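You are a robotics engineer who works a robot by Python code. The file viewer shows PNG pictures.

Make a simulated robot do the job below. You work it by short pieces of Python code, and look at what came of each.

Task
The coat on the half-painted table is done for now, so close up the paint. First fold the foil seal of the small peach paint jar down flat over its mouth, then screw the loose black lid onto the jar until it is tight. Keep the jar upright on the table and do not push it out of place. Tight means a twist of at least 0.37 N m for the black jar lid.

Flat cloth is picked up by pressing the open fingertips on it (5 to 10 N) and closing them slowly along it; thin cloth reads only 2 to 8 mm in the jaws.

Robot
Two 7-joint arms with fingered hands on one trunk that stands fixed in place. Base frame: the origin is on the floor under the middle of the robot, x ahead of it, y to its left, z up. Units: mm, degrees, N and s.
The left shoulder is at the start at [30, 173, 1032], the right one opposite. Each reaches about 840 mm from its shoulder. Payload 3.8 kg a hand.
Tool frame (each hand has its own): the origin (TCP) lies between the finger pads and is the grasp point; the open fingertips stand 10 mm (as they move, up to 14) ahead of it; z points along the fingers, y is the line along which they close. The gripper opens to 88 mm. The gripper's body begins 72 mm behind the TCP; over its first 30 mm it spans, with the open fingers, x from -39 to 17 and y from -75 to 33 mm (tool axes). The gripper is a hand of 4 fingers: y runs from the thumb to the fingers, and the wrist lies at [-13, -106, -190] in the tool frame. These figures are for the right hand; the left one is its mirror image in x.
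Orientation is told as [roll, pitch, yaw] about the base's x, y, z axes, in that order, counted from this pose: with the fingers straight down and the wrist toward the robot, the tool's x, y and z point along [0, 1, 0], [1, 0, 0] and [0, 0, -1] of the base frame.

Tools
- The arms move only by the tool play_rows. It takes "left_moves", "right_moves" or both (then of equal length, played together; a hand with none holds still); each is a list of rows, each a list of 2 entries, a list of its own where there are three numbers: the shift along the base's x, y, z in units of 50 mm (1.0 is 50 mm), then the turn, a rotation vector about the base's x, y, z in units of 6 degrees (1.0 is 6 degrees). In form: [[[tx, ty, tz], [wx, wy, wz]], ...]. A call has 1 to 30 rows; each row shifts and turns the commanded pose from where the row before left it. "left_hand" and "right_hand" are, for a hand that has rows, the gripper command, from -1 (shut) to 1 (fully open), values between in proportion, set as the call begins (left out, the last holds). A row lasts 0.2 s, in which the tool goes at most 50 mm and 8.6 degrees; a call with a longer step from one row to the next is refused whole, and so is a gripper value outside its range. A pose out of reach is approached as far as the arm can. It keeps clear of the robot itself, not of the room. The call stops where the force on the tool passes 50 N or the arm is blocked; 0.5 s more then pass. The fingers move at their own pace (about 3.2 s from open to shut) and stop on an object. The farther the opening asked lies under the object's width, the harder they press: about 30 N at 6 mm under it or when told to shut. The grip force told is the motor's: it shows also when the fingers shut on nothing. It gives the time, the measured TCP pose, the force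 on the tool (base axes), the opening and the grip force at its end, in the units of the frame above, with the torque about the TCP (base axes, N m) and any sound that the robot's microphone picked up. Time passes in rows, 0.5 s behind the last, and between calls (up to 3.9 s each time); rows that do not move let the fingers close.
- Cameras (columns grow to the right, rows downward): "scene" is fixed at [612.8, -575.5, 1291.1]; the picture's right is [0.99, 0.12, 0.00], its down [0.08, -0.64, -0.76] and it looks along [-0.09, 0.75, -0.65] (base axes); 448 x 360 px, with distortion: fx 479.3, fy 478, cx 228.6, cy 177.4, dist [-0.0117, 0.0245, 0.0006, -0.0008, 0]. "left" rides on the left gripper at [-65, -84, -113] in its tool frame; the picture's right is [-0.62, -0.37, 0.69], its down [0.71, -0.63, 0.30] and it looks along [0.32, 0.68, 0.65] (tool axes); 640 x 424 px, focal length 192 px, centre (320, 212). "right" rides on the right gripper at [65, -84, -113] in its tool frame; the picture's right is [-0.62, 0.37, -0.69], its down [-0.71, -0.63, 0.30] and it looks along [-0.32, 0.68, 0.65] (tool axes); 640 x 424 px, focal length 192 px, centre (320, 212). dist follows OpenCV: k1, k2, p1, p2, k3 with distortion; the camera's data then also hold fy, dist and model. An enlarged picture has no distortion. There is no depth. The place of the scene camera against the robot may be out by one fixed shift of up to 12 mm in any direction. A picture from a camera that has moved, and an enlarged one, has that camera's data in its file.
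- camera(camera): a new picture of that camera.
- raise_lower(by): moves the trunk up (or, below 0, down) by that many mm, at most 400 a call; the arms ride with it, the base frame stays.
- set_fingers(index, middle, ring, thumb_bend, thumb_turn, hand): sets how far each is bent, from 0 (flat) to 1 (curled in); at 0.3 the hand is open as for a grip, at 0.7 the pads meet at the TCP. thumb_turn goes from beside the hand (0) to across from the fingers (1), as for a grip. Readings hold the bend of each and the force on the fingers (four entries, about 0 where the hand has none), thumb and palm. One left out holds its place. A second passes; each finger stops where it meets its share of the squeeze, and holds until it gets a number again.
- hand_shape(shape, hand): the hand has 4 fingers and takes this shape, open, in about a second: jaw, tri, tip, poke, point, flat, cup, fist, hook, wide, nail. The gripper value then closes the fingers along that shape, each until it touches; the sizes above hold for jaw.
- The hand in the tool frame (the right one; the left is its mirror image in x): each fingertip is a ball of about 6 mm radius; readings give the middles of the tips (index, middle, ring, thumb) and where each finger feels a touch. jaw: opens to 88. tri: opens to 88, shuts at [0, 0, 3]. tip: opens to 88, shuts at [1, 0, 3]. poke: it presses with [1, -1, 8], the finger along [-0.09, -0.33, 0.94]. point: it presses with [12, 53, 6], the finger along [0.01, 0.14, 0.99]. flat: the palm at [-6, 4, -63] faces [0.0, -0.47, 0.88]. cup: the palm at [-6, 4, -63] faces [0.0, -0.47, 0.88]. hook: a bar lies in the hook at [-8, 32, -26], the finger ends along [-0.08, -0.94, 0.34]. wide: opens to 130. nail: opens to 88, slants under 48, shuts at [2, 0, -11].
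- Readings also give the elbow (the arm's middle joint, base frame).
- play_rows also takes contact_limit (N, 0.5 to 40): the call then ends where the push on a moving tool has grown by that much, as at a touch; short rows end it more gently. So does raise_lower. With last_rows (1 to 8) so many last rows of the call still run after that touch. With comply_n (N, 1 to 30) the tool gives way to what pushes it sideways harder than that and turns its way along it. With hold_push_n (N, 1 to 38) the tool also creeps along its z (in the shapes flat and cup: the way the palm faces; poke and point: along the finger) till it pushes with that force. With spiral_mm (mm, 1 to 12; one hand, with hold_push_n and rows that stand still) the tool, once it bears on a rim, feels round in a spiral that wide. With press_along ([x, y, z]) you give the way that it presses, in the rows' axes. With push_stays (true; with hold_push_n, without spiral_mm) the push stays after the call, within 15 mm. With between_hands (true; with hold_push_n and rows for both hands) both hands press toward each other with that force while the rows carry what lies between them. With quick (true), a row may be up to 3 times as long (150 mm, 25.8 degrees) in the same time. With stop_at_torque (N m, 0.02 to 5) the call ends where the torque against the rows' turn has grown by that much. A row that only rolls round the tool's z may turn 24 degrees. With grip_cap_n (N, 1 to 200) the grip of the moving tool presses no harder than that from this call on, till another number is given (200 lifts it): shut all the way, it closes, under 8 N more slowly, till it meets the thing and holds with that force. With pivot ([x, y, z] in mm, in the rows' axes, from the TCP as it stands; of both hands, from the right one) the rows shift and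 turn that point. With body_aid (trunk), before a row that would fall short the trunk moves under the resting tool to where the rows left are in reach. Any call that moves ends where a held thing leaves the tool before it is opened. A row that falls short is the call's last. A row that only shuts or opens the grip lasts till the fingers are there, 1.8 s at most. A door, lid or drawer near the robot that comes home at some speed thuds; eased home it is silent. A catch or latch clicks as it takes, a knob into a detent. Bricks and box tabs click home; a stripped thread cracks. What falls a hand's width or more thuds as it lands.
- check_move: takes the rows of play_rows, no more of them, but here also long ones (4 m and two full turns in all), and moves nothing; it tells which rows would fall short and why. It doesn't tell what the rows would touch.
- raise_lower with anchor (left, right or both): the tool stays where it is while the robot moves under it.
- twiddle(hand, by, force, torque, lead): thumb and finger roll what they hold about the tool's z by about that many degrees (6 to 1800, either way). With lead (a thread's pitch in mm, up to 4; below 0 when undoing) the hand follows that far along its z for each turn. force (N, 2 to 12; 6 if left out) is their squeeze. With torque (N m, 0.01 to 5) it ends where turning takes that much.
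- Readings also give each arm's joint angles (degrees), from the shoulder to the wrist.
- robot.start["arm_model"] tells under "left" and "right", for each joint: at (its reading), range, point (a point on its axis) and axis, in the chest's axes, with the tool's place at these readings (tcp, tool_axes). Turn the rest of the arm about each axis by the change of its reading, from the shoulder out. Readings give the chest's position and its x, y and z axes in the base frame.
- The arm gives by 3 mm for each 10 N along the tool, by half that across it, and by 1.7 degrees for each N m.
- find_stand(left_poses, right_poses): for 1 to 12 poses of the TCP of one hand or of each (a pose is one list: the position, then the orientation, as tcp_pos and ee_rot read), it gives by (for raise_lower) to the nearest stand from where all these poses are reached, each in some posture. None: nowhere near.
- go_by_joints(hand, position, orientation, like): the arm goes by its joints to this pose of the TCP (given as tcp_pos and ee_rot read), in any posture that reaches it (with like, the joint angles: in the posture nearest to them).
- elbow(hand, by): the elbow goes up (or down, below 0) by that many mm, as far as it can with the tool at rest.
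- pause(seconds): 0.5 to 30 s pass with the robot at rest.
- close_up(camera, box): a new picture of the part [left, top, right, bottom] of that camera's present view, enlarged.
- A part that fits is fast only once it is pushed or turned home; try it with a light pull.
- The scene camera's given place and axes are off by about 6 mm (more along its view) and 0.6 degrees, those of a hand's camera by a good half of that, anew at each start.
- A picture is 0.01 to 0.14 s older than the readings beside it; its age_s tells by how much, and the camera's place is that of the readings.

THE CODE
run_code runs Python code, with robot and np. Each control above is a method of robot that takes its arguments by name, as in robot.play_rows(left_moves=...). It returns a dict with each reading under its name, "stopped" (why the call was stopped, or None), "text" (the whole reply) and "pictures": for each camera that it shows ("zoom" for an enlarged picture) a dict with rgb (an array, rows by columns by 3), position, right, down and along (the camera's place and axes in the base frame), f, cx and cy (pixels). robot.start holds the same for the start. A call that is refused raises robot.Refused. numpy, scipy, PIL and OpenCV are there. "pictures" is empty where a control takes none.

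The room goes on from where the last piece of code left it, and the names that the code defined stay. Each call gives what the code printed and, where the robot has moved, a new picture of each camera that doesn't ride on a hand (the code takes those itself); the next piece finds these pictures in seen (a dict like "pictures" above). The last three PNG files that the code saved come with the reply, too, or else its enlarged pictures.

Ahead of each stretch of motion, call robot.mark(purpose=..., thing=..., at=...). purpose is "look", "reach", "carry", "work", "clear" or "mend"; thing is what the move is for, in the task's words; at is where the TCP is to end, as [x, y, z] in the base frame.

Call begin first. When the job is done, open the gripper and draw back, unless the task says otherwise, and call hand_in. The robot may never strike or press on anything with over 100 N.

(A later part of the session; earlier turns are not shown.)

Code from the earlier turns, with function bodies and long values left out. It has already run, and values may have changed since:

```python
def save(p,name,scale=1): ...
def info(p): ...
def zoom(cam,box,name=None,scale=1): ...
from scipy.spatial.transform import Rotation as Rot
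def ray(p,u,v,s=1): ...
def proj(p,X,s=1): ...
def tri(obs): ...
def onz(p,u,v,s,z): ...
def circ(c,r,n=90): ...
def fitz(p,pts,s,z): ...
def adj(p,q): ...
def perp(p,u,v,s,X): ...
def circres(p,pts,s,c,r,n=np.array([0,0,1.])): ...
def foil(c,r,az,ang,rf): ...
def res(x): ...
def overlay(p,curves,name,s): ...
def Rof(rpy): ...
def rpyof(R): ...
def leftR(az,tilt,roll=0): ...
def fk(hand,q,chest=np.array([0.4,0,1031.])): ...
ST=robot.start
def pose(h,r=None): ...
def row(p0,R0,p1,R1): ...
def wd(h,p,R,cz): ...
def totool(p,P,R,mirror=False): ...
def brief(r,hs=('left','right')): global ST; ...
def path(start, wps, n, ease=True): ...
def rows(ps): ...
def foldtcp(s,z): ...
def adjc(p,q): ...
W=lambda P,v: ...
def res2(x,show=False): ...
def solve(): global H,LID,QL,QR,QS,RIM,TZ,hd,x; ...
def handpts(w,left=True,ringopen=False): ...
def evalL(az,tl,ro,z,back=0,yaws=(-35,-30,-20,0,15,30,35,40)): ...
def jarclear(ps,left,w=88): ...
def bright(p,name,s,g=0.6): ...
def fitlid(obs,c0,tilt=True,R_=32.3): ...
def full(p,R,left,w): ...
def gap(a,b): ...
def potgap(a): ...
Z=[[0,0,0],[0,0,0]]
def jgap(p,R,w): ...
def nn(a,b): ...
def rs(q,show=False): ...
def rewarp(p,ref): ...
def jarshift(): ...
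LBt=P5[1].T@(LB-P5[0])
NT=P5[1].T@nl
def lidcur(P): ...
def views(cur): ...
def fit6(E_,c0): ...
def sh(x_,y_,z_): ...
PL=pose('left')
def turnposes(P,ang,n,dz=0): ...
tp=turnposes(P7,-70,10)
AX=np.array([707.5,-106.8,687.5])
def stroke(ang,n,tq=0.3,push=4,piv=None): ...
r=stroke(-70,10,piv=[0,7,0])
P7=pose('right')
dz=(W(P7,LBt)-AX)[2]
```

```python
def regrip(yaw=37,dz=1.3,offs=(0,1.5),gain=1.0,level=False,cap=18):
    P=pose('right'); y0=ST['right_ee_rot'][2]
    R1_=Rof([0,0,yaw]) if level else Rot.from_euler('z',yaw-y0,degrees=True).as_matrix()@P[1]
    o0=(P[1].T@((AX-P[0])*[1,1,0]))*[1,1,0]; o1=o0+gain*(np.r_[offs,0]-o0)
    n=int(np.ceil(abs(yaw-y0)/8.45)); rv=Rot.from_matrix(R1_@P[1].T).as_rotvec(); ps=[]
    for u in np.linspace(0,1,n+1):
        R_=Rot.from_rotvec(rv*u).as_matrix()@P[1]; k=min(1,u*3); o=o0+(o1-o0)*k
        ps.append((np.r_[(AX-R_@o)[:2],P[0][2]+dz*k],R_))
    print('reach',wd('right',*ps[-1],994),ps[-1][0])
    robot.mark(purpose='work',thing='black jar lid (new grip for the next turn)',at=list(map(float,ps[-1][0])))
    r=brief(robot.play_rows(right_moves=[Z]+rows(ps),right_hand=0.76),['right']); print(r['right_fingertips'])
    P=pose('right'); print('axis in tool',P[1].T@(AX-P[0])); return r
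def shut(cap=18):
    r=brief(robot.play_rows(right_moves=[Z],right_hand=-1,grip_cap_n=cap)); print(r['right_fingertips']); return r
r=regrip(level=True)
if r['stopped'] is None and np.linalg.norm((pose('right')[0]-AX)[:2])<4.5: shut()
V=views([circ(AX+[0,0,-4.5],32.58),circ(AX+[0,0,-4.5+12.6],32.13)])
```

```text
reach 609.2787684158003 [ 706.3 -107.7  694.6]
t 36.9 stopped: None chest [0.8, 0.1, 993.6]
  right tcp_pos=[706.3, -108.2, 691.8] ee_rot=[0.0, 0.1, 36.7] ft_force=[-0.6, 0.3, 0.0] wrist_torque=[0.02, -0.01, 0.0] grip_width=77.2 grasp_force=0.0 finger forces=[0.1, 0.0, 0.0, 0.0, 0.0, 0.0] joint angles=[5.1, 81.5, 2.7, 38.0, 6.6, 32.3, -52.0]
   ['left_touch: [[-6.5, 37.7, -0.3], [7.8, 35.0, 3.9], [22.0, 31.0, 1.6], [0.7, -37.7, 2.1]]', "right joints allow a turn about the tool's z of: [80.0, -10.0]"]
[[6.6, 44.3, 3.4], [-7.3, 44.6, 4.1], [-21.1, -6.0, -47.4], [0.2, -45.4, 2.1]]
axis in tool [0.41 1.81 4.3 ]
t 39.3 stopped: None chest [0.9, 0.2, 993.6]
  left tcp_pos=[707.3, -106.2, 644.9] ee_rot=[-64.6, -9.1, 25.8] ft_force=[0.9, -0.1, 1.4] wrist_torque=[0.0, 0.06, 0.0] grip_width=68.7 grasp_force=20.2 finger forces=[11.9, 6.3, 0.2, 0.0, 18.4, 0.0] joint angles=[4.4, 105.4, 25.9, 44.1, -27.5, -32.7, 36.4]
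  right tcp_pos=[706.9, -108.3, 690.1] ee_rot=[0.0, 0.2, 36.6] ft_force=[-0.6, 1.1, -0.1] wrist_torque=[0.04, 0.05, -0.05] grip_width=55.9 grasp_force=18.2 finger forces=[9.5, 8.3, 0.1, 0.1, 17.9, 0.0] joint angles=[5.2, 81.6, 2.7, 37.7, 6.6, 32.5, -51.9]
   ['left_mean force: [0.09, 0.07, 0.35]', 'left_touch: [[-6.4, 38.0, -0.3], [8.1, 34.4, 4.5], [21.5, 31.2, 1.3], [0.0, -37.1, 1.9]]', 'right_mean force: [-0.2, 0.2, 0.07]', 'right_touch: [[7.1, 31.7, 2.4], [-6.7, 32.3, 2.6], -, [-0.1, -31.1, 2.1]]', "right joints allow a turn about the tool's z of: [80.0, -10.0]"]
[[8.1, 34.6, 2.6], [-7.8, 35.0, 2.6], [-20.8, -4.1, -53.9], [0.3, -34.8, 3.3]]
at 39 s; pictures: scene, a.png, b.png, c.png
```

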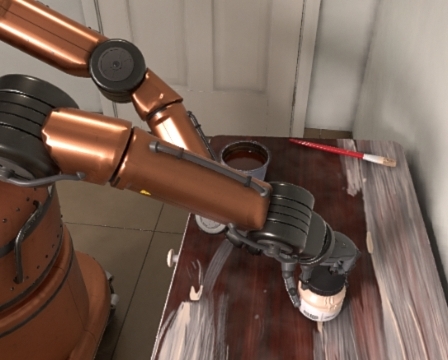

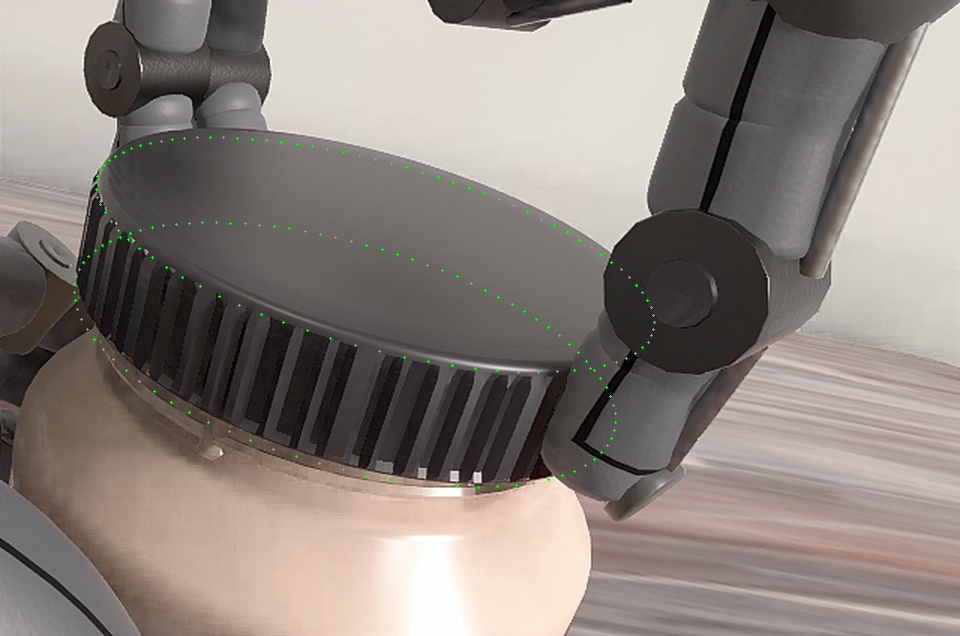

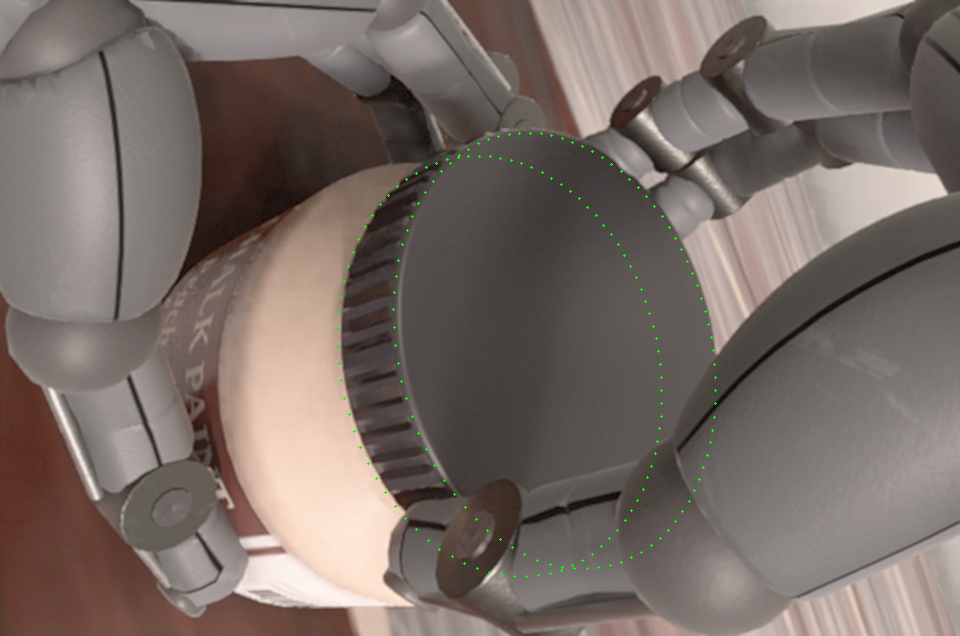

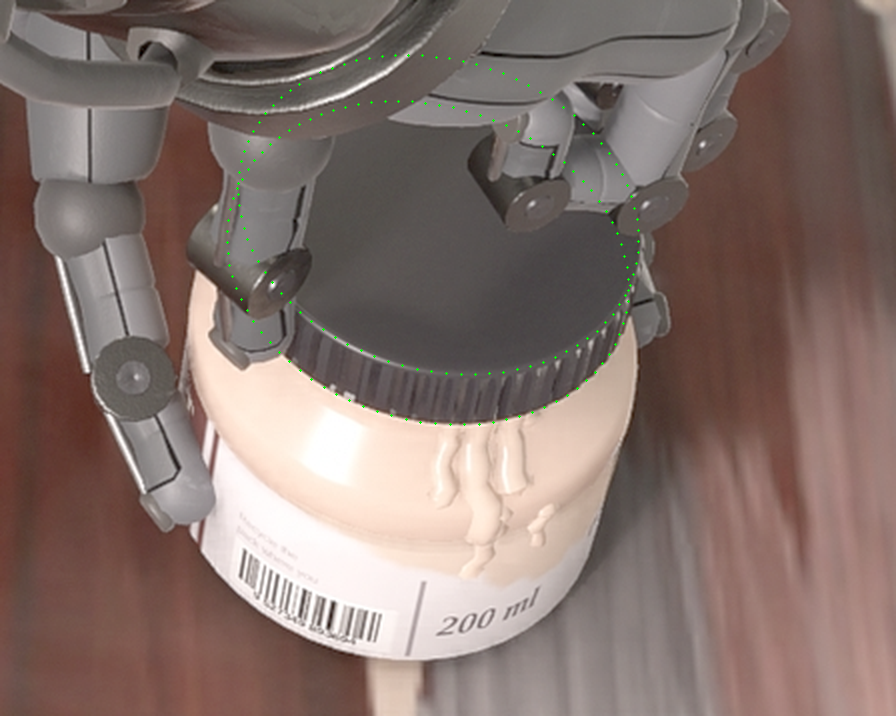

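```python
r=stroke(-74,10,push=3,piv=[0.2,0.4,0])
V=views([circ(AX+[0,0,-5.3],32.58),circ(AX+[0,0,-5.3+12.6],32.13)])
bright(robot.camera(camera='right')['pictures']['right'],'b.png',1.5,0.7)
```

```text
t 41.7 stopped: None chest [0.7, 0.3, 993.6]
  left tcp_pos=[707.1, -106.3, 644.7] ee_rot=[-64.6, -8.9, 25.7] ft_force=[0.9, -1.4, 0.7] wrist_torque=[-0.04, 0.14, -0.02] grip_width=69.0 grasp_force=20.0 finger forces=[12.0, 6.2, 0.3, 0.0, 18.4, 0.0] joint angles=[4.4, 105.4, 25.9, 44.0, -27.7, -32.4, 36.6]
  right tcp_pos=[706.0, -106.2, 689.3] ee_rot=[0.1, 0.0, -37.0] ft_force=[-0.7, 0.8, 3.5] wrist_torque=[0.03, 0.0, 0.05] grip_width=56.4 grasp_force=17.5 finger forces=[8.9, 8.3, 0.0, 0.0, 17.7, 0.0] joint angles=[-25.5, 97.0, -66.7, 40.3, 24.2, 37.5, 51.3]
   ['left_touch: [[-5.4, 37.8, 1.0], [7.5, 35.2, 3.7], -, [-0.3, -36.7, 2.3]]', 'right_touch: [[7.0, 32.9, 3.0], [-6.3, 32.1, 3.0], -, [-0.3, -32.4, 1.5]]', "right joints allow a turn about the tool's z of: [10.0, -80.0]"]
axis in tool [0.42 1.56 1.8 ] [[7.9, 34.7, 4.0], [-7.8, 35.0, 2.6], [-20.6, -4.0, -54.5], [0.3, -35.7, 3.3]]
at 42 s; pictures: scene, a.png, c.png, b.png
```

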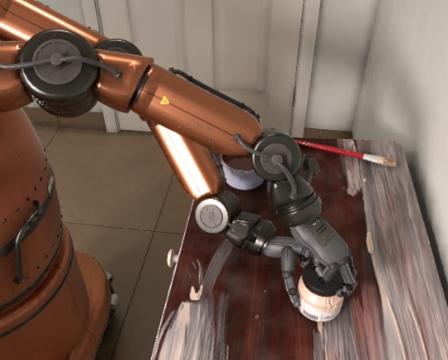

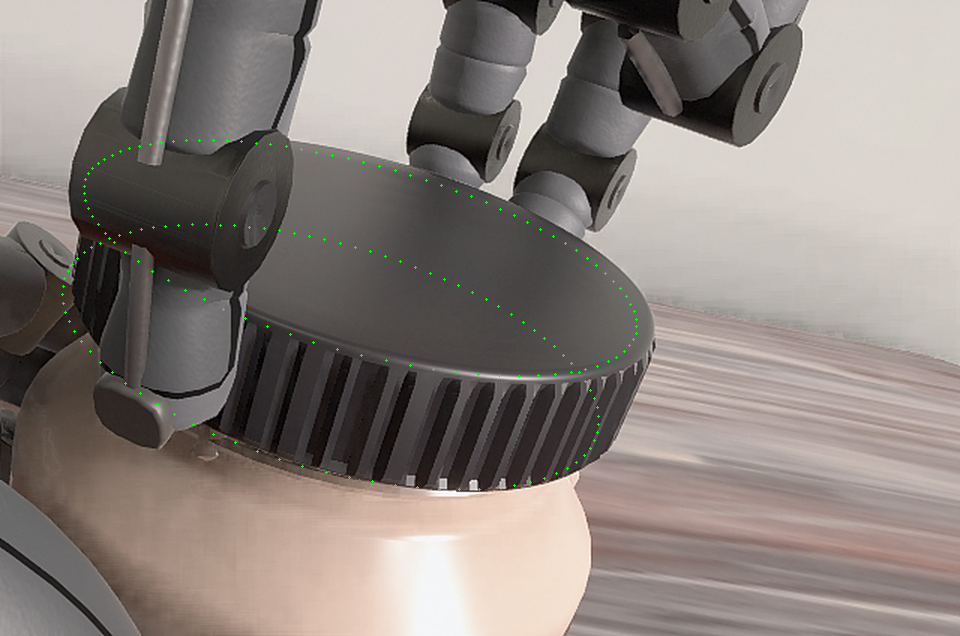

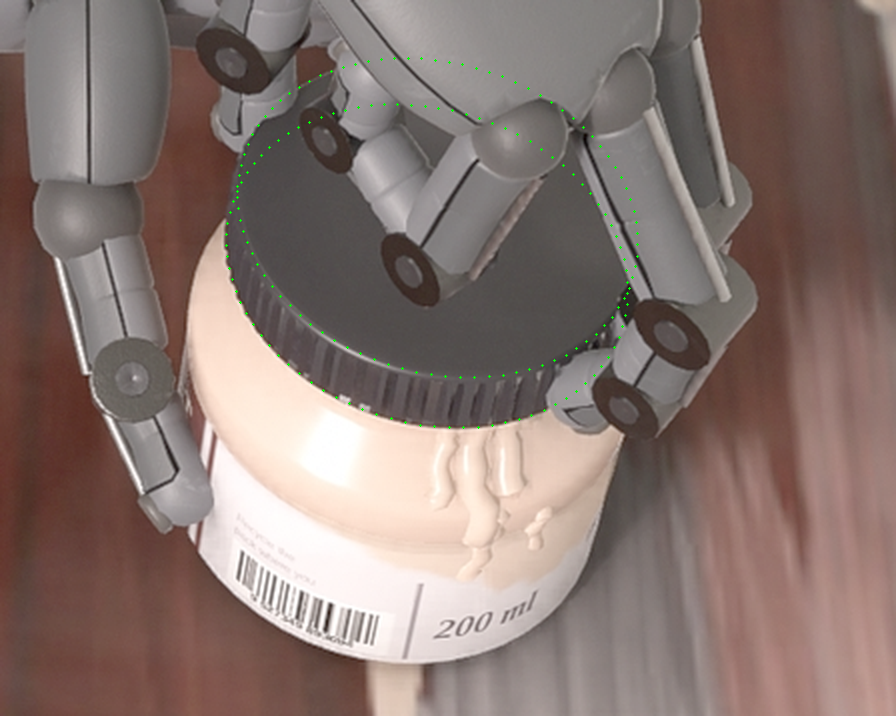

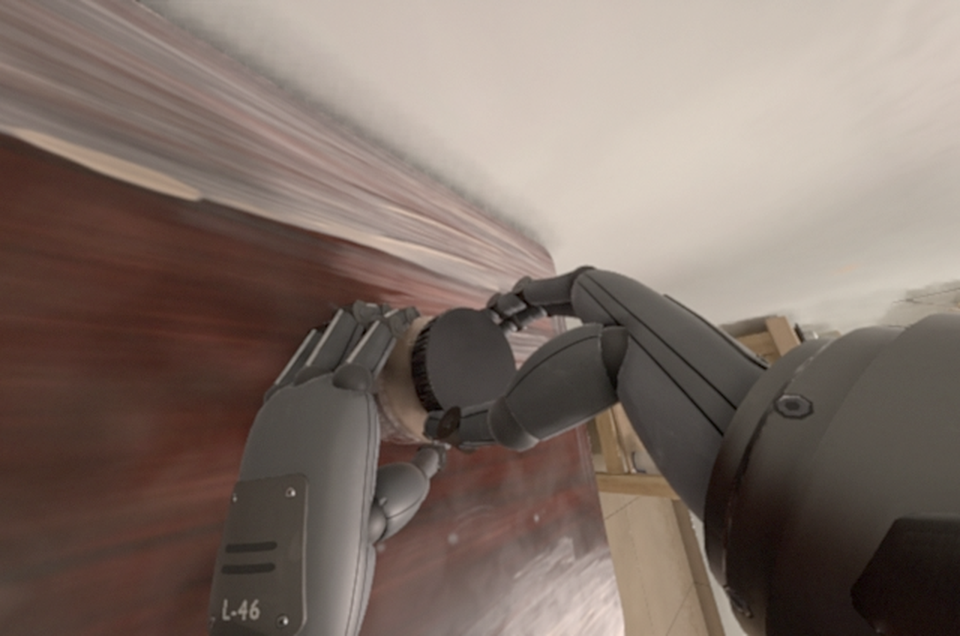

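```python
def back(ang=74,dz=2.0):
    n=int(np.ceil(ang/8.45)); P=pose('right')
    robot.mark(purpose='work',thing='black jar lid (new grip for the next turn)',at=list(map(float,P[0]+[0,0,dz-1])))
    rr=[Z]+[[[0,0,dz/3/50 if i<3 else 0],[0,0,ang/n/6]] for i in range(n)]
    r=brief(robot.play_rows(right_moves=rr,right_hand=0.72),['right']); print(r['right_fingertips']); return r
r=back()
assert r['stopped'] is None and np.linalg.norm((pose('right')[0]-AX)[:2])<4.5
r=shut()
assert r['right_grasp_force']>12 and r['right_grip_width']>52
r=stroke(-74,10,push=3,piv=[0,0,0])
V=views([circ(AX+[0,0,-6.1],32.58),circ(AX+[0,0,-6.1+12.6],32.13)])
```

```text
t 44.9 stopped: None chest [1.0, 0.2, 993.6]
  right tcp_pos=[704.8, -106.6, 689.8] ee_rot=[0.2, 0.2, 36.6] ft_force=[0.3, 0.3, -0.4] wrist_torque=[0.02, -0.01, 0.04] grip_width=77.1 grasp_force=0.1 finger forces=[0.1, 0.1, 0.1, 0.1, 0.0, 0.0] joint angles=[5.7, 81.4, 4.0, 38.5, 4.6, 32.0, -51.0]
   ['left_touch: [[-4.9, 38.2, 0.9], [8.8, 34.5, 4.2], -, [0.7, -36.8, 2.3]]', "right joints allow a turn about the tool's z of: [80.0, -10.0]"]
[[7.5, 42.5, 3.8], [-7.0, 43.5, 2.6], [-20.7, -6.4, -46.4], [-0.2, -45.3, 2.7]]
t 46.6 stopped: None chest [0.9, 0.1, 993.6]
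  left tcp_pos=[707.1, -106.5, 644.8] ee_rot=[-64.7, -9.0, 25.8] ft_force=[-0.7, -1.1, 0.6] wrist_torque=[-0.04, 0.06, -0.01] grip_width=67.2 grasp_force=20.4 finger forces=[11.7, 5.4, 0.0, 0.0, 17.7, 0.0] joint angles=[4.4, 105.4, 25.9, 44.1, -27.5, -32.6, 36.5]
  right tcp_pos=[704.5, -106.3, 689.6] ee_rot=[0.3, 0.2, 36.5] ft_force=[1.1, 2.0, 0.4] wrist_torque=[0.0, -0.05, -0.01] grip_width=56.1 grasp_force=17.9 finger forces=[8.7, 8.6, 0.0, 0.0, 17.2, 0.0] joint angles=[5.7, 81.3, 4.1, 38.8, 4.6, 31.8, -51.0]
   ['left_mean force: [0.01, -0.27, 0.61]', 'left_touch: [[-6.4, 38.3, 0.0], [7.8, 35.2, 4.5], -, [1.6, -37.2, 2.2]]', 'right_mean force: [0.46, 0.34, -0.05]', 'right_touch: [[6.1, 32.8, 3.1], [-7.1, 32.2, 3.1], -, [-0.4, -30.0, 2.2]]', "right joints allow a turn about the tool's z of: [80.0, -10.0]"]
[[7.9, 35.9, 3.3], [-6.9, 35.9, 3.2], [-20.4, -5.9, -50.2], [0.4, -34.4, 3.0]]
t 49.1 stopped: None chest [0.7, 0.2, 993.6]
  left tcp_pos=[707.0, -106.5, 644.9] ee_rot=[-64.6, -9.0, 25.7] ft_force=[1.5, -2.2, 0.0] wrist_torque=[-0.03, 0.08, -0.04] grip_width=66.8 grasp_force=20.3 finger forces=[11.5, 5.6, 0.1, 0.1, 17.9, 0.0] joint angles=[4.4, 105.4, 25.9, 44.0, -27.6, -32.5, 36.6]
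  right tcp_pos=[706.2, -106.3, 687.7] ee_rot=[0.3, 0.1, -37.1] ft_force=[0.6, 1.8, 3.1] wrist_torque=[0.0, -0.02, 0.09] grip_width=55.0 grasp_force=18.2 finger forces=[8.1, 8.4, 0.0, 0.0, 17.5, 0.0] joint angles=[-25.5, 96.7, -65.6, 40.8, 23.3, 36.8, 51.6]
   ['left_touch: [[-5.5, 37.1, 0.5], [7.8, 33.4, 4.9], -, [1.2, -37.4, 2.6]]', 'right_touch: [[7.3, 31.7, 2.8], [-6.9, 31.4, 2.7], -, [1.6, -31.0, 1.9]]', "right joints allow a turn about the tool's z of: [10.0, -80.0]"]
axis in tool [0.38 1.34 0.2 ] [[8.6, 35.3, 2.8], [-6.9, 35.9, 3.2], [-21.5, -2.9, -56.3], [1.7, -34.4, 3.2]]
at 49 s; pictures: scene, a.png, b.png, c.png
```

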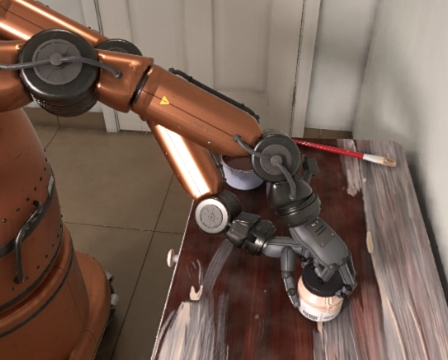

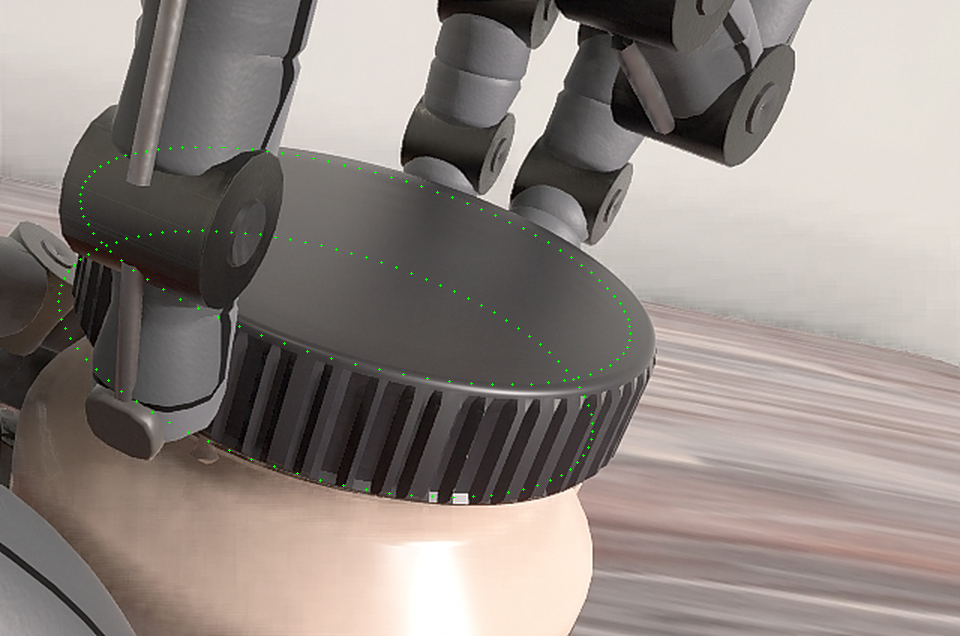

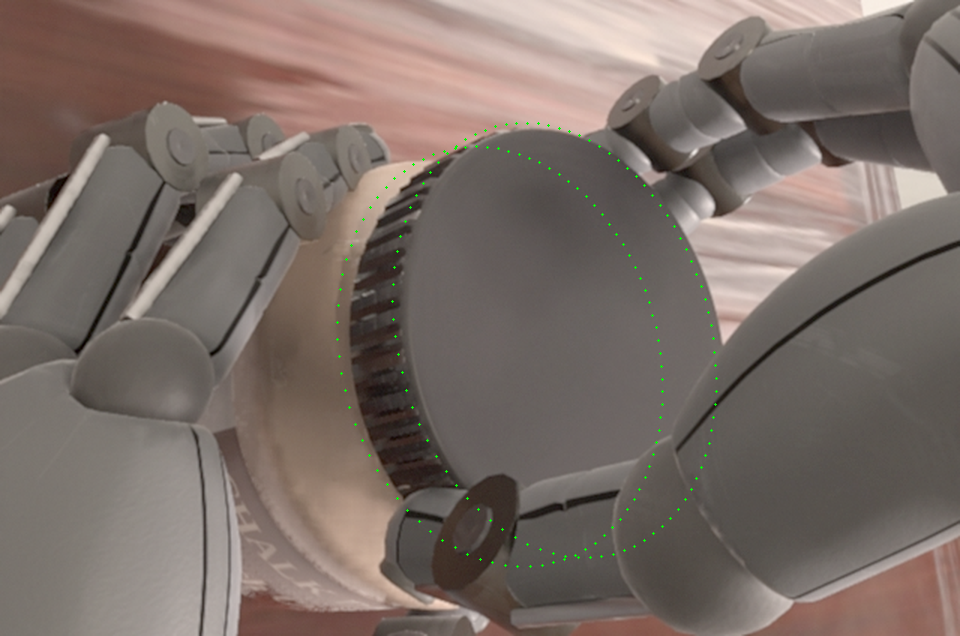

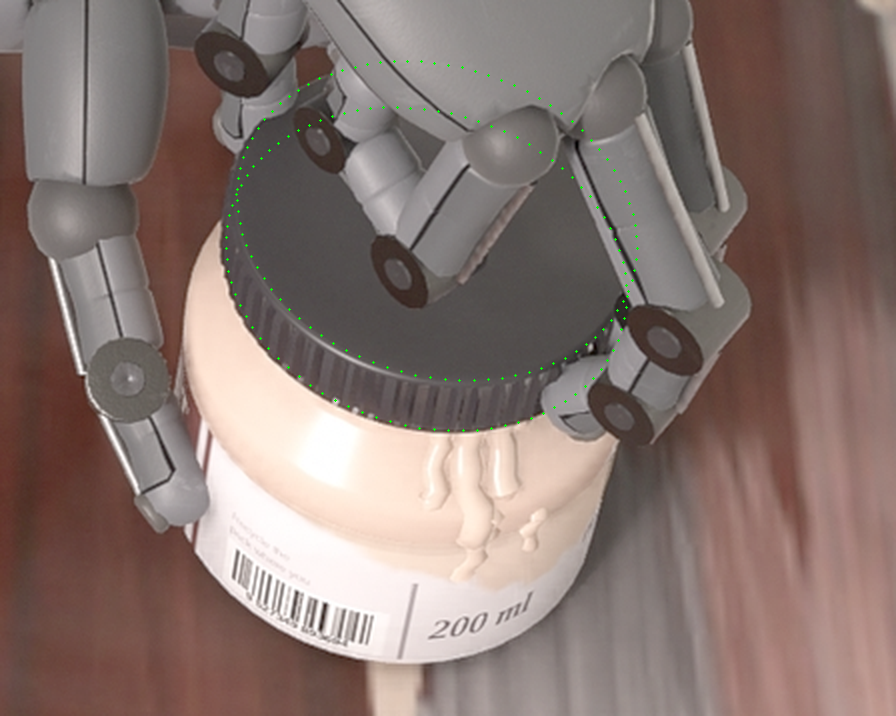

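```python
r=back(dz=3.5)
assert r['stopped'] is None and np.linalg.norm((pose('right')[0]-AX)[:2])<4.5
r=shut()
assert r['right_grasp_force']>12 and r['right_grip_width']>52
r=stroke(-74,13,push=3,piv=[0,0,0])
V=views([circ(AX+[0,0,-6.9],32.58),circ(AX+[0,0,-6.9+12.6],32.13)])
```

```text
t 52.2 stopped: None chest [0.9, 0.2, 993.6]
  right tcp_pos=[706.1, -107.8, 690.9] ee_rot=[-0.1, 0.3, 36.9] ft_force=[-0.1, 0.3, -0.1] wrist_torque=[0.01, 0.03, 0.0] grip_width=76.9 grasp_force=0.0 finger forces=[0.1, 0.0, 0.1, 0.0, 0.0, 0.0] joint angles=[6.1, 81.1, 5.4, 39.0, 2.4, 31.8, -50.4]
   ['left_touch: [[-5.8, 36.8, -0.3], [8.8, 33.6, 3.6], -, [-0.3, -37.1, 2.1]]', "right joints allow a turn about the tool's z of: [80.0, -10.0]"]
[[7.3, 44.6, 2.6], [-7.3, 44.2, 3.3], [-21.0, -5.5, -47.1], [0.1, -44.4, 2.9]]
t 53.9 stopped: None chest [1.0, 0.2, 993.6]
  left tcp_pos=[707.1, -106.5, 644.8] ee_rot=[-64.5, -9.1, 25.9] ft_force=[-0.1, -0.2, 1.3] wrist_torque=[-0.02, 0.05, 0.03] grip_width=66.3 grasp_force=20.1 finger forces=[11.3, 5.8, 0.2, 0.0, 18.0, 0.1] joint angles=[4.4, 105.4, 25.9, 44.1, -27.5, -32.7, 36.5]
  right tcp_pos=[706.3, -107.7, 690.5] ee_rot=[0.0, 0.3, 36.7] ft_force=[0.3, 1.1, -0.3] wrist_torque=[0.04, -0.02, -0.02] grip_width=56.4 grasp_force=18.0 finger forces=[9.2, 8.9, 0.0, 0.0, 17.1, 0.0] joint angles=[6.1, 81.2, 5.4, 39.0, 2.5, 31.6, -50.3]
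   ['left_mean force: [-0.64, -0.17, 0.44]', 'left_touch: [[-5.5, 37.3, -0.6], [7.8, 32.9, 3.5], -, [0.9, -37.3, 1.7]]', 'right_mean force: [0.55, 0.37, -0.15]', 'right_touch: [[7.2, 33.6, 2.7], [-7.5, 33.4, 3.2], -, [0.1, -29.9, 0.7]]', "right joints allow a turn about the tool's z of: [80.0, -10.0]"]
[[7.5, 35.8, 3.2], [-6.6, 36.1, 3.5], [-20.6, -6.8, -51.0], [-0.2, -34.5, 3.2]]
t 56.9 stopped: None chest [0.8, 0.2, 993.6]
  left tcp_pos=[706.9, -106.8, 644.8] ee_rot=[-64.6, -9.1, 25.7] ft_force=[-0.6, -2.2, 0.1] wrist_torque=[0.0, 0.04, -0.12] grip_width=66.3 grasp_force=20.3 finger forces=[11.4, 5.5, 0.1, 0.0, 18.3, 0.0] joint angles=[4.4, 105.4, 25.9, 44.0, -27.7, -32.6, 36.6]
  right tcp_pos=[705.4, -106.3, 688.3] ee_rot=[0.3, 0.3, -37.1] ft_force=[1.2, 2.4, 3.7] wrist_torque=[0.0, -0.04, 0.06] grip_width=54.9 grasp_force=18.3 finger forces=[8.3, 8.6, 0.0, 0.0, 17.6, 0.0] joint angles=[-25.1, 96.3, -64.7, 40.5, 22.0, 37.2, 52.0]
   ['left_touch: [[-5.3, 37.3, 0.6], [7.6, 34.7, 4.1], -, [0.2, -37.3, 0.9]]', 'right_touch: [[6.3, 32.8, 3.4], [-6.9, 32.4, 3.1], -, [0.3, -30.4, 1.5]]', "right joints allow a turn about the tool's z of: [10.0, -80.0]"]
axis in tool [0.86 1.98 0.79] [[7.5, 35.8, 3.2], [-6.6, 36.1, 3.5], [-21.2, -3.8, -54.8], [0.1, -33.6, 1.8]]
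at 57 s; pictures: scene, a.png, b.png, c.png
```

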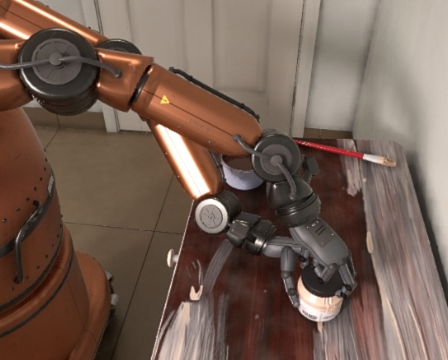

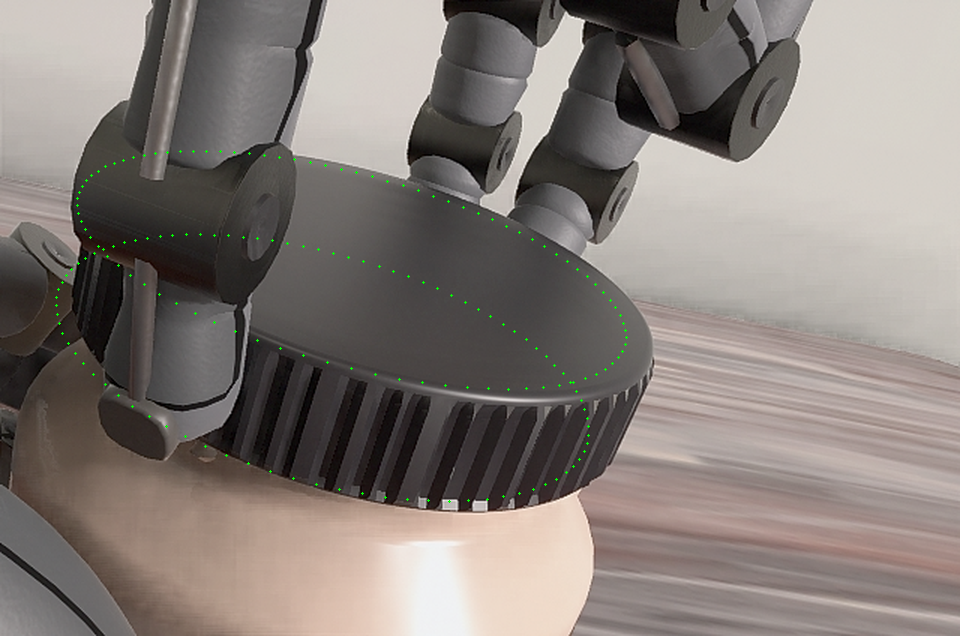

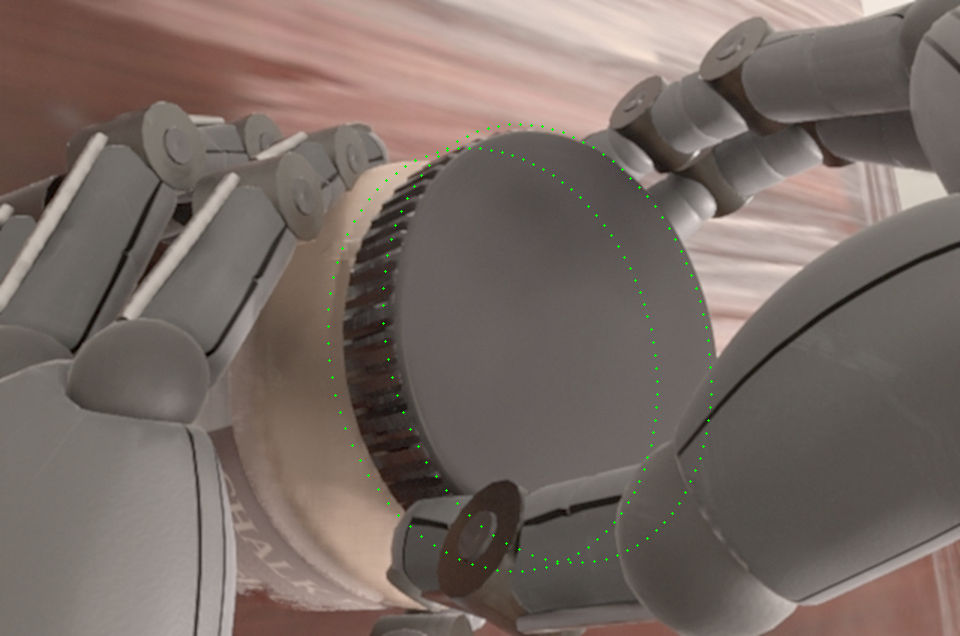

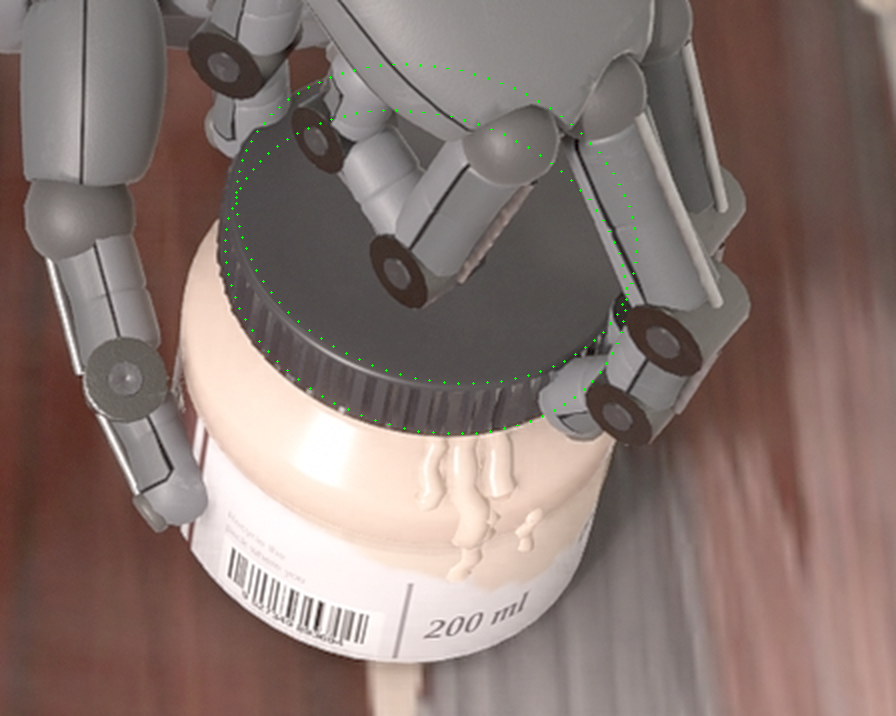

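```python
def back(ang=74,dz=2.0,dxy=(0,0)):
    n=int(np.ceil(ang/8.45)); P=pose('right'); k=min(3,n)
    robot.mark(purpose='work',thing='black jar lid (new grip for the next turn)',at=list(map(float,P[0]+[*dxy,dz-1])))
    rr=[Z]+[[[dxy[0]/k/50,dxy[1]/k/50,dz/k/50] if i<k else [0,0,0],[0,0,ang/n/6]] for i in range(n)]
    r=brief(robot.play_rows(right_moves=rr,right_hand=0.72),['right']); print(r['right_fingertips']); return r
r=back(dz=2.0,dxy=(0.7,0.5))
assert r['stopped'] is None and np.linalg.norm((pose('right')[0]-AX)[:2])<4.5
r=shut()
assert r['right_grasp_force']>12 and r['right_grip_width']>52
r=stroke(-74,13,push=3,piv=[0,0,0])
V=views([circ(AX+[0,0,-7.7],32.58),circ(AX+[0,0,-7.7+12.6],32.13)])
```

```text
t 60.0 stopped: None chest [0.9, 0.3, 993.6]
  right tcp_pos=[704.8, -107.3, 689.0] ee_rot=[-0.1, 0.4, 37.0] ft_force=[0.4, -0.1, -0.2] wrist_torque=[0.04, -0.02, -0.03] grip_width=75.5 grasp_force=0.0 finger forces=[0.0, 0.1, 0.0, 0.0, 0.1, 0.0] joint angles=[6.3, 81.9, 6.0, 37.7, 1.5, 32.5, -50.2]
   ['left_touch: [[-6.1, 37.2, 1.4], [7.9, 34.5, 4.3], -, [-0.6, -36.3, 0.6]]', "right joints allow a turn about the tool's z of: [80.0, -10.0]"]
[[8.0, 44.3, 2.8], [-7.4, 44.5, 3.3], [-20.6, -6.4, -47.0], [0.3, -44.2, 3.5]]
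t 61.5 stopped: None chest [0.9, 0.1, 993.6]
  left tcp_pos=[707.1, -106.3, 644.9] ee_rot=[-64.5, -9.0, 25.9] ft_force=[-0.5, -0.1, 1.2] wrist_torque=[-0.01, 0.04, 0.0] grip_width=64.9 grasp_force=20.3 finger forces=[11.3, 6.5, 0.2, 0.1, 18.2, 0.0] joint angles=[4.4, 105.4, 25.9, 44.2, -27.4, -32.8, 36.3]
  right tcp_pos=[706.7, -108.9, 688.6] ee_rot=[0.0, 0.2, 36.8] ft_force=[1.0, 0.6, -1.0] wrist_torque=[0.0, -0.02, -0.03] grip_width=56.6 grasp_force=18.1 finger forces=[9.7, 8.6, 0.0, 0.0, 17.3, 0.0] joint angles=[6.2, 82.1, 6.0, 37.3, 1.6, 32.6, -50.0]
   ['left_mean force: [-0.06, -0.11, 0.72]', 'left_touch: [[-4.7, 36.8, 0.0], [7.7, 33.8, 4.5], -, [-0.5, -36.9, 0.8]]', 'right_mean force: [0.69, 0.28, -0.01]', 'right_touch: [[8.4, 32.5, 2.7], [-5.5, 32.5, 3.2], -, [-0.6, -30.7, 0.6]]', "right joints allow a turn about the tool's z of: [80.0, -10.0]"]
[[7.8, 35.3, 2.4], [-6.8, 36.1, 3.0], [-21.5, -5.9, -50.5], [-0.5, -34.8, 3.6]]
t 64.7 stopped: stopped in row 12 (right hand): the torque grew by the amount asked; the commanded pose is now the measured one chest [0.7, 0.3, 993.6]
  left tcp_pos=[707.2, -106.7, 644.9] ee_rot=[-64.3, -8.5, 24.9] ft_force=[2.1, 0.3, -0.2] wrist_torque=[-0.04, 0.22, -0.29] grip_width=65.2 grasp_force=20.3 finger forces=[12.1, 6.2, 0.4, 0.0, 16.8, 0.0] joint angles=[4.5, 105.2, 26.0, 43.8, -28.9, -31.2, 37.8]
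  right tcp_pos=[705.8, -108.1, 686.5] ee_rot=[0.2, -0.2, -22.8] ft_force=[-1.9, -0.5, 2.7] wrist_torque=[0.0, 0.02, 0.31] grip_width=54.9 grasp_force=18.4 finger forces=[8.7, 7.2, 0.0, 0.1, 18.3, 0.0] joint angles=[-24.3, 89.9, -53.3, 49.5, 19.5, 23.7, 32.6]
   ['left_touch: [[-4.5, 38.3, 1.2], [7.7, 34.7, 4.3], [21.5, 30.9, 0.9], [1.0, -37.0, 1.0]]', 'right_touch: [[7.2, 31.2, 2.6], [-6.0, 31.1, 3.5], -, [0.3, -31.6, 1.9]]', "right joints allow a turn about the tool's z of: [20.0, -70.0]", 'stopped in row 12 (right hand): the torque grew by the amount asked; the commanded pose is now the measured one']
axis in tool [ 1.86  1.07 -0.99] [[7.0, 33.4, 3.3], [-6.5, 35.6, 2.8], [-21.3, -3.9, -55.2], [-1.2, -35.4, 2.2]]
at 65 s; pictures: scene, a.png, b.png, c.png
```

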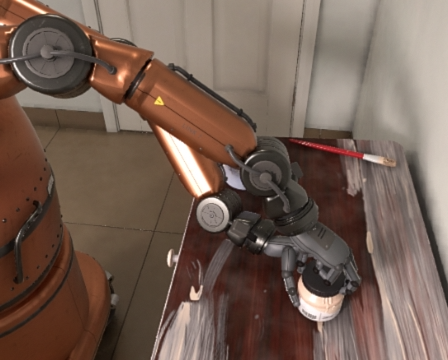

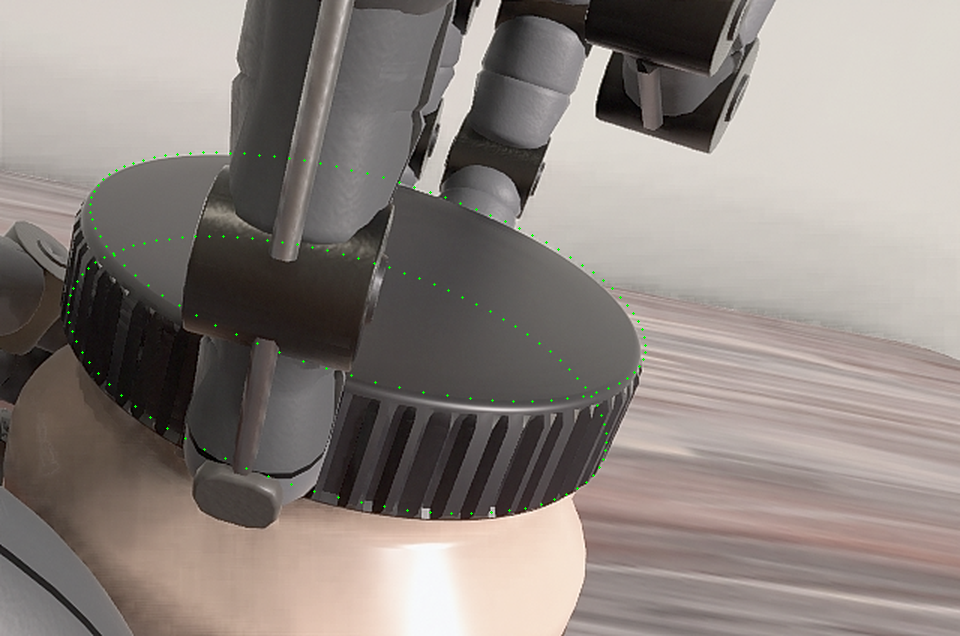

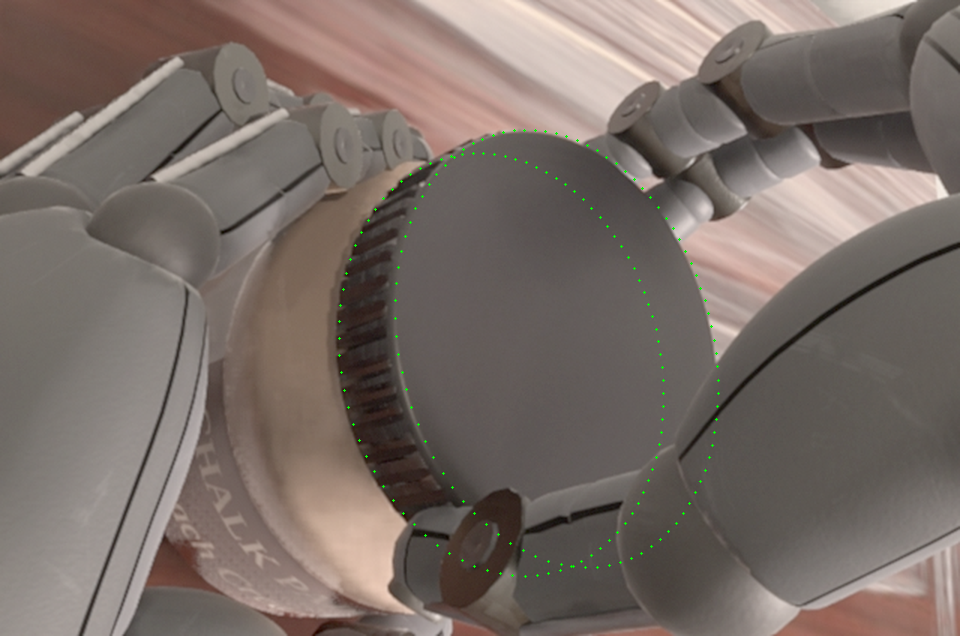

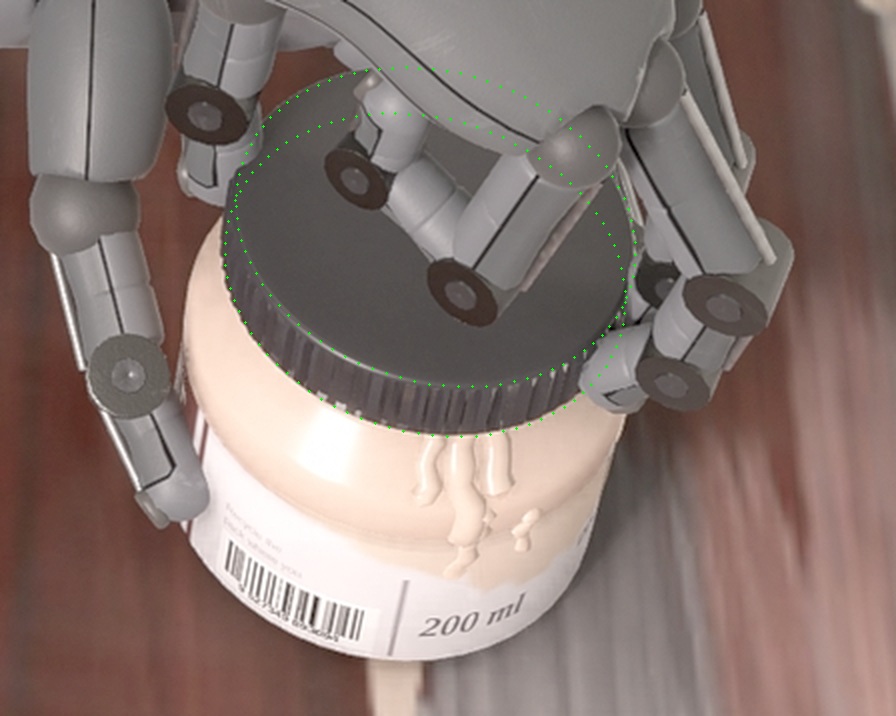

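```python
r=stroke(-16,10,tq=0.22,push=3,piv=[0,0,0]); print([l for l in r['text'].split('\n') if 'sound' in l or 'heard' in l])
V2=views([circ(AX+[0,0,-7.7],32.58),circ(AX+[0,0,-7.7+12.6],32.13)])
_=jarshift()
```

```text
t 67.9 stopped: stopped in row 8 (right hand): the torque grew by the amount asked; the commanded pose is now the measured one chest [0.6, 0.2, 993.6]
  left tcp_pos=[707.2, -106.6, 644.5] ee_rot=[-64.1, -8.3, 23.7] ft_force=[4.7, -0.4, 0.8] wrist_torque=[0.01, 0.13, -0.46] grip_width=65.0 grasp_force=20.3 finger forces=[13.6, 5.6, 2.1, 0.0, 17.2, 0.1] joint angles=[4.7, 105.1, 26.0, 43.3, -31.3, -29.8, 39.6]
  right tcp_pos=[705.9, -107.9, 686.2] ee_rot=[0.1, 0.2, -32.3] ft_force=[-4.4, -1.2, 2.8] wrist_torque=[0.01, 0.0, 0.51] grip_width=54.4 grasp_force=17.9 finger forces=[8.0, 6.4, 0.0, 0.1, 19.0, 0.0] joint angles=[-25.0, 94.5, -60.8, 43.3, 20.2, 32.5, 46.5]
   ['left_touch: [[-6.9, 37.9, 2.8], [8.2, 35.2, 3.9], [22.3, 30.9, -0.6], [0.4, -36.6, -0.9]]', 'right_touch: [[6.4, 30.9, 3.5], [-6.6, 31.7, 3.3], -, [1.0, -33.1, 1.0]]', "right joints allow a turn about the tool's z of: [10.0, -80.0]", 'stopped in row 8 (right hand): the torque grew by the amount asked; the commanded pose is now the measured one']
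axis in tool [ 1.79  0.76 -1.3 ] [[7.0, 33.4, 3.3], [-6.6, 33.9, 3.6], [-21.3, -3.9, -55.2], [1.8, -36.1, 2.2]]
[]
barcode shift mm [-4.41 -3.47] 0.78
200ml shift mm [ 0.32 -1.58] 0.79
drips shift mm [-4.41  0.32] 0.81
at 68 s; pictures: scene, a.png, b.png, c.png
```

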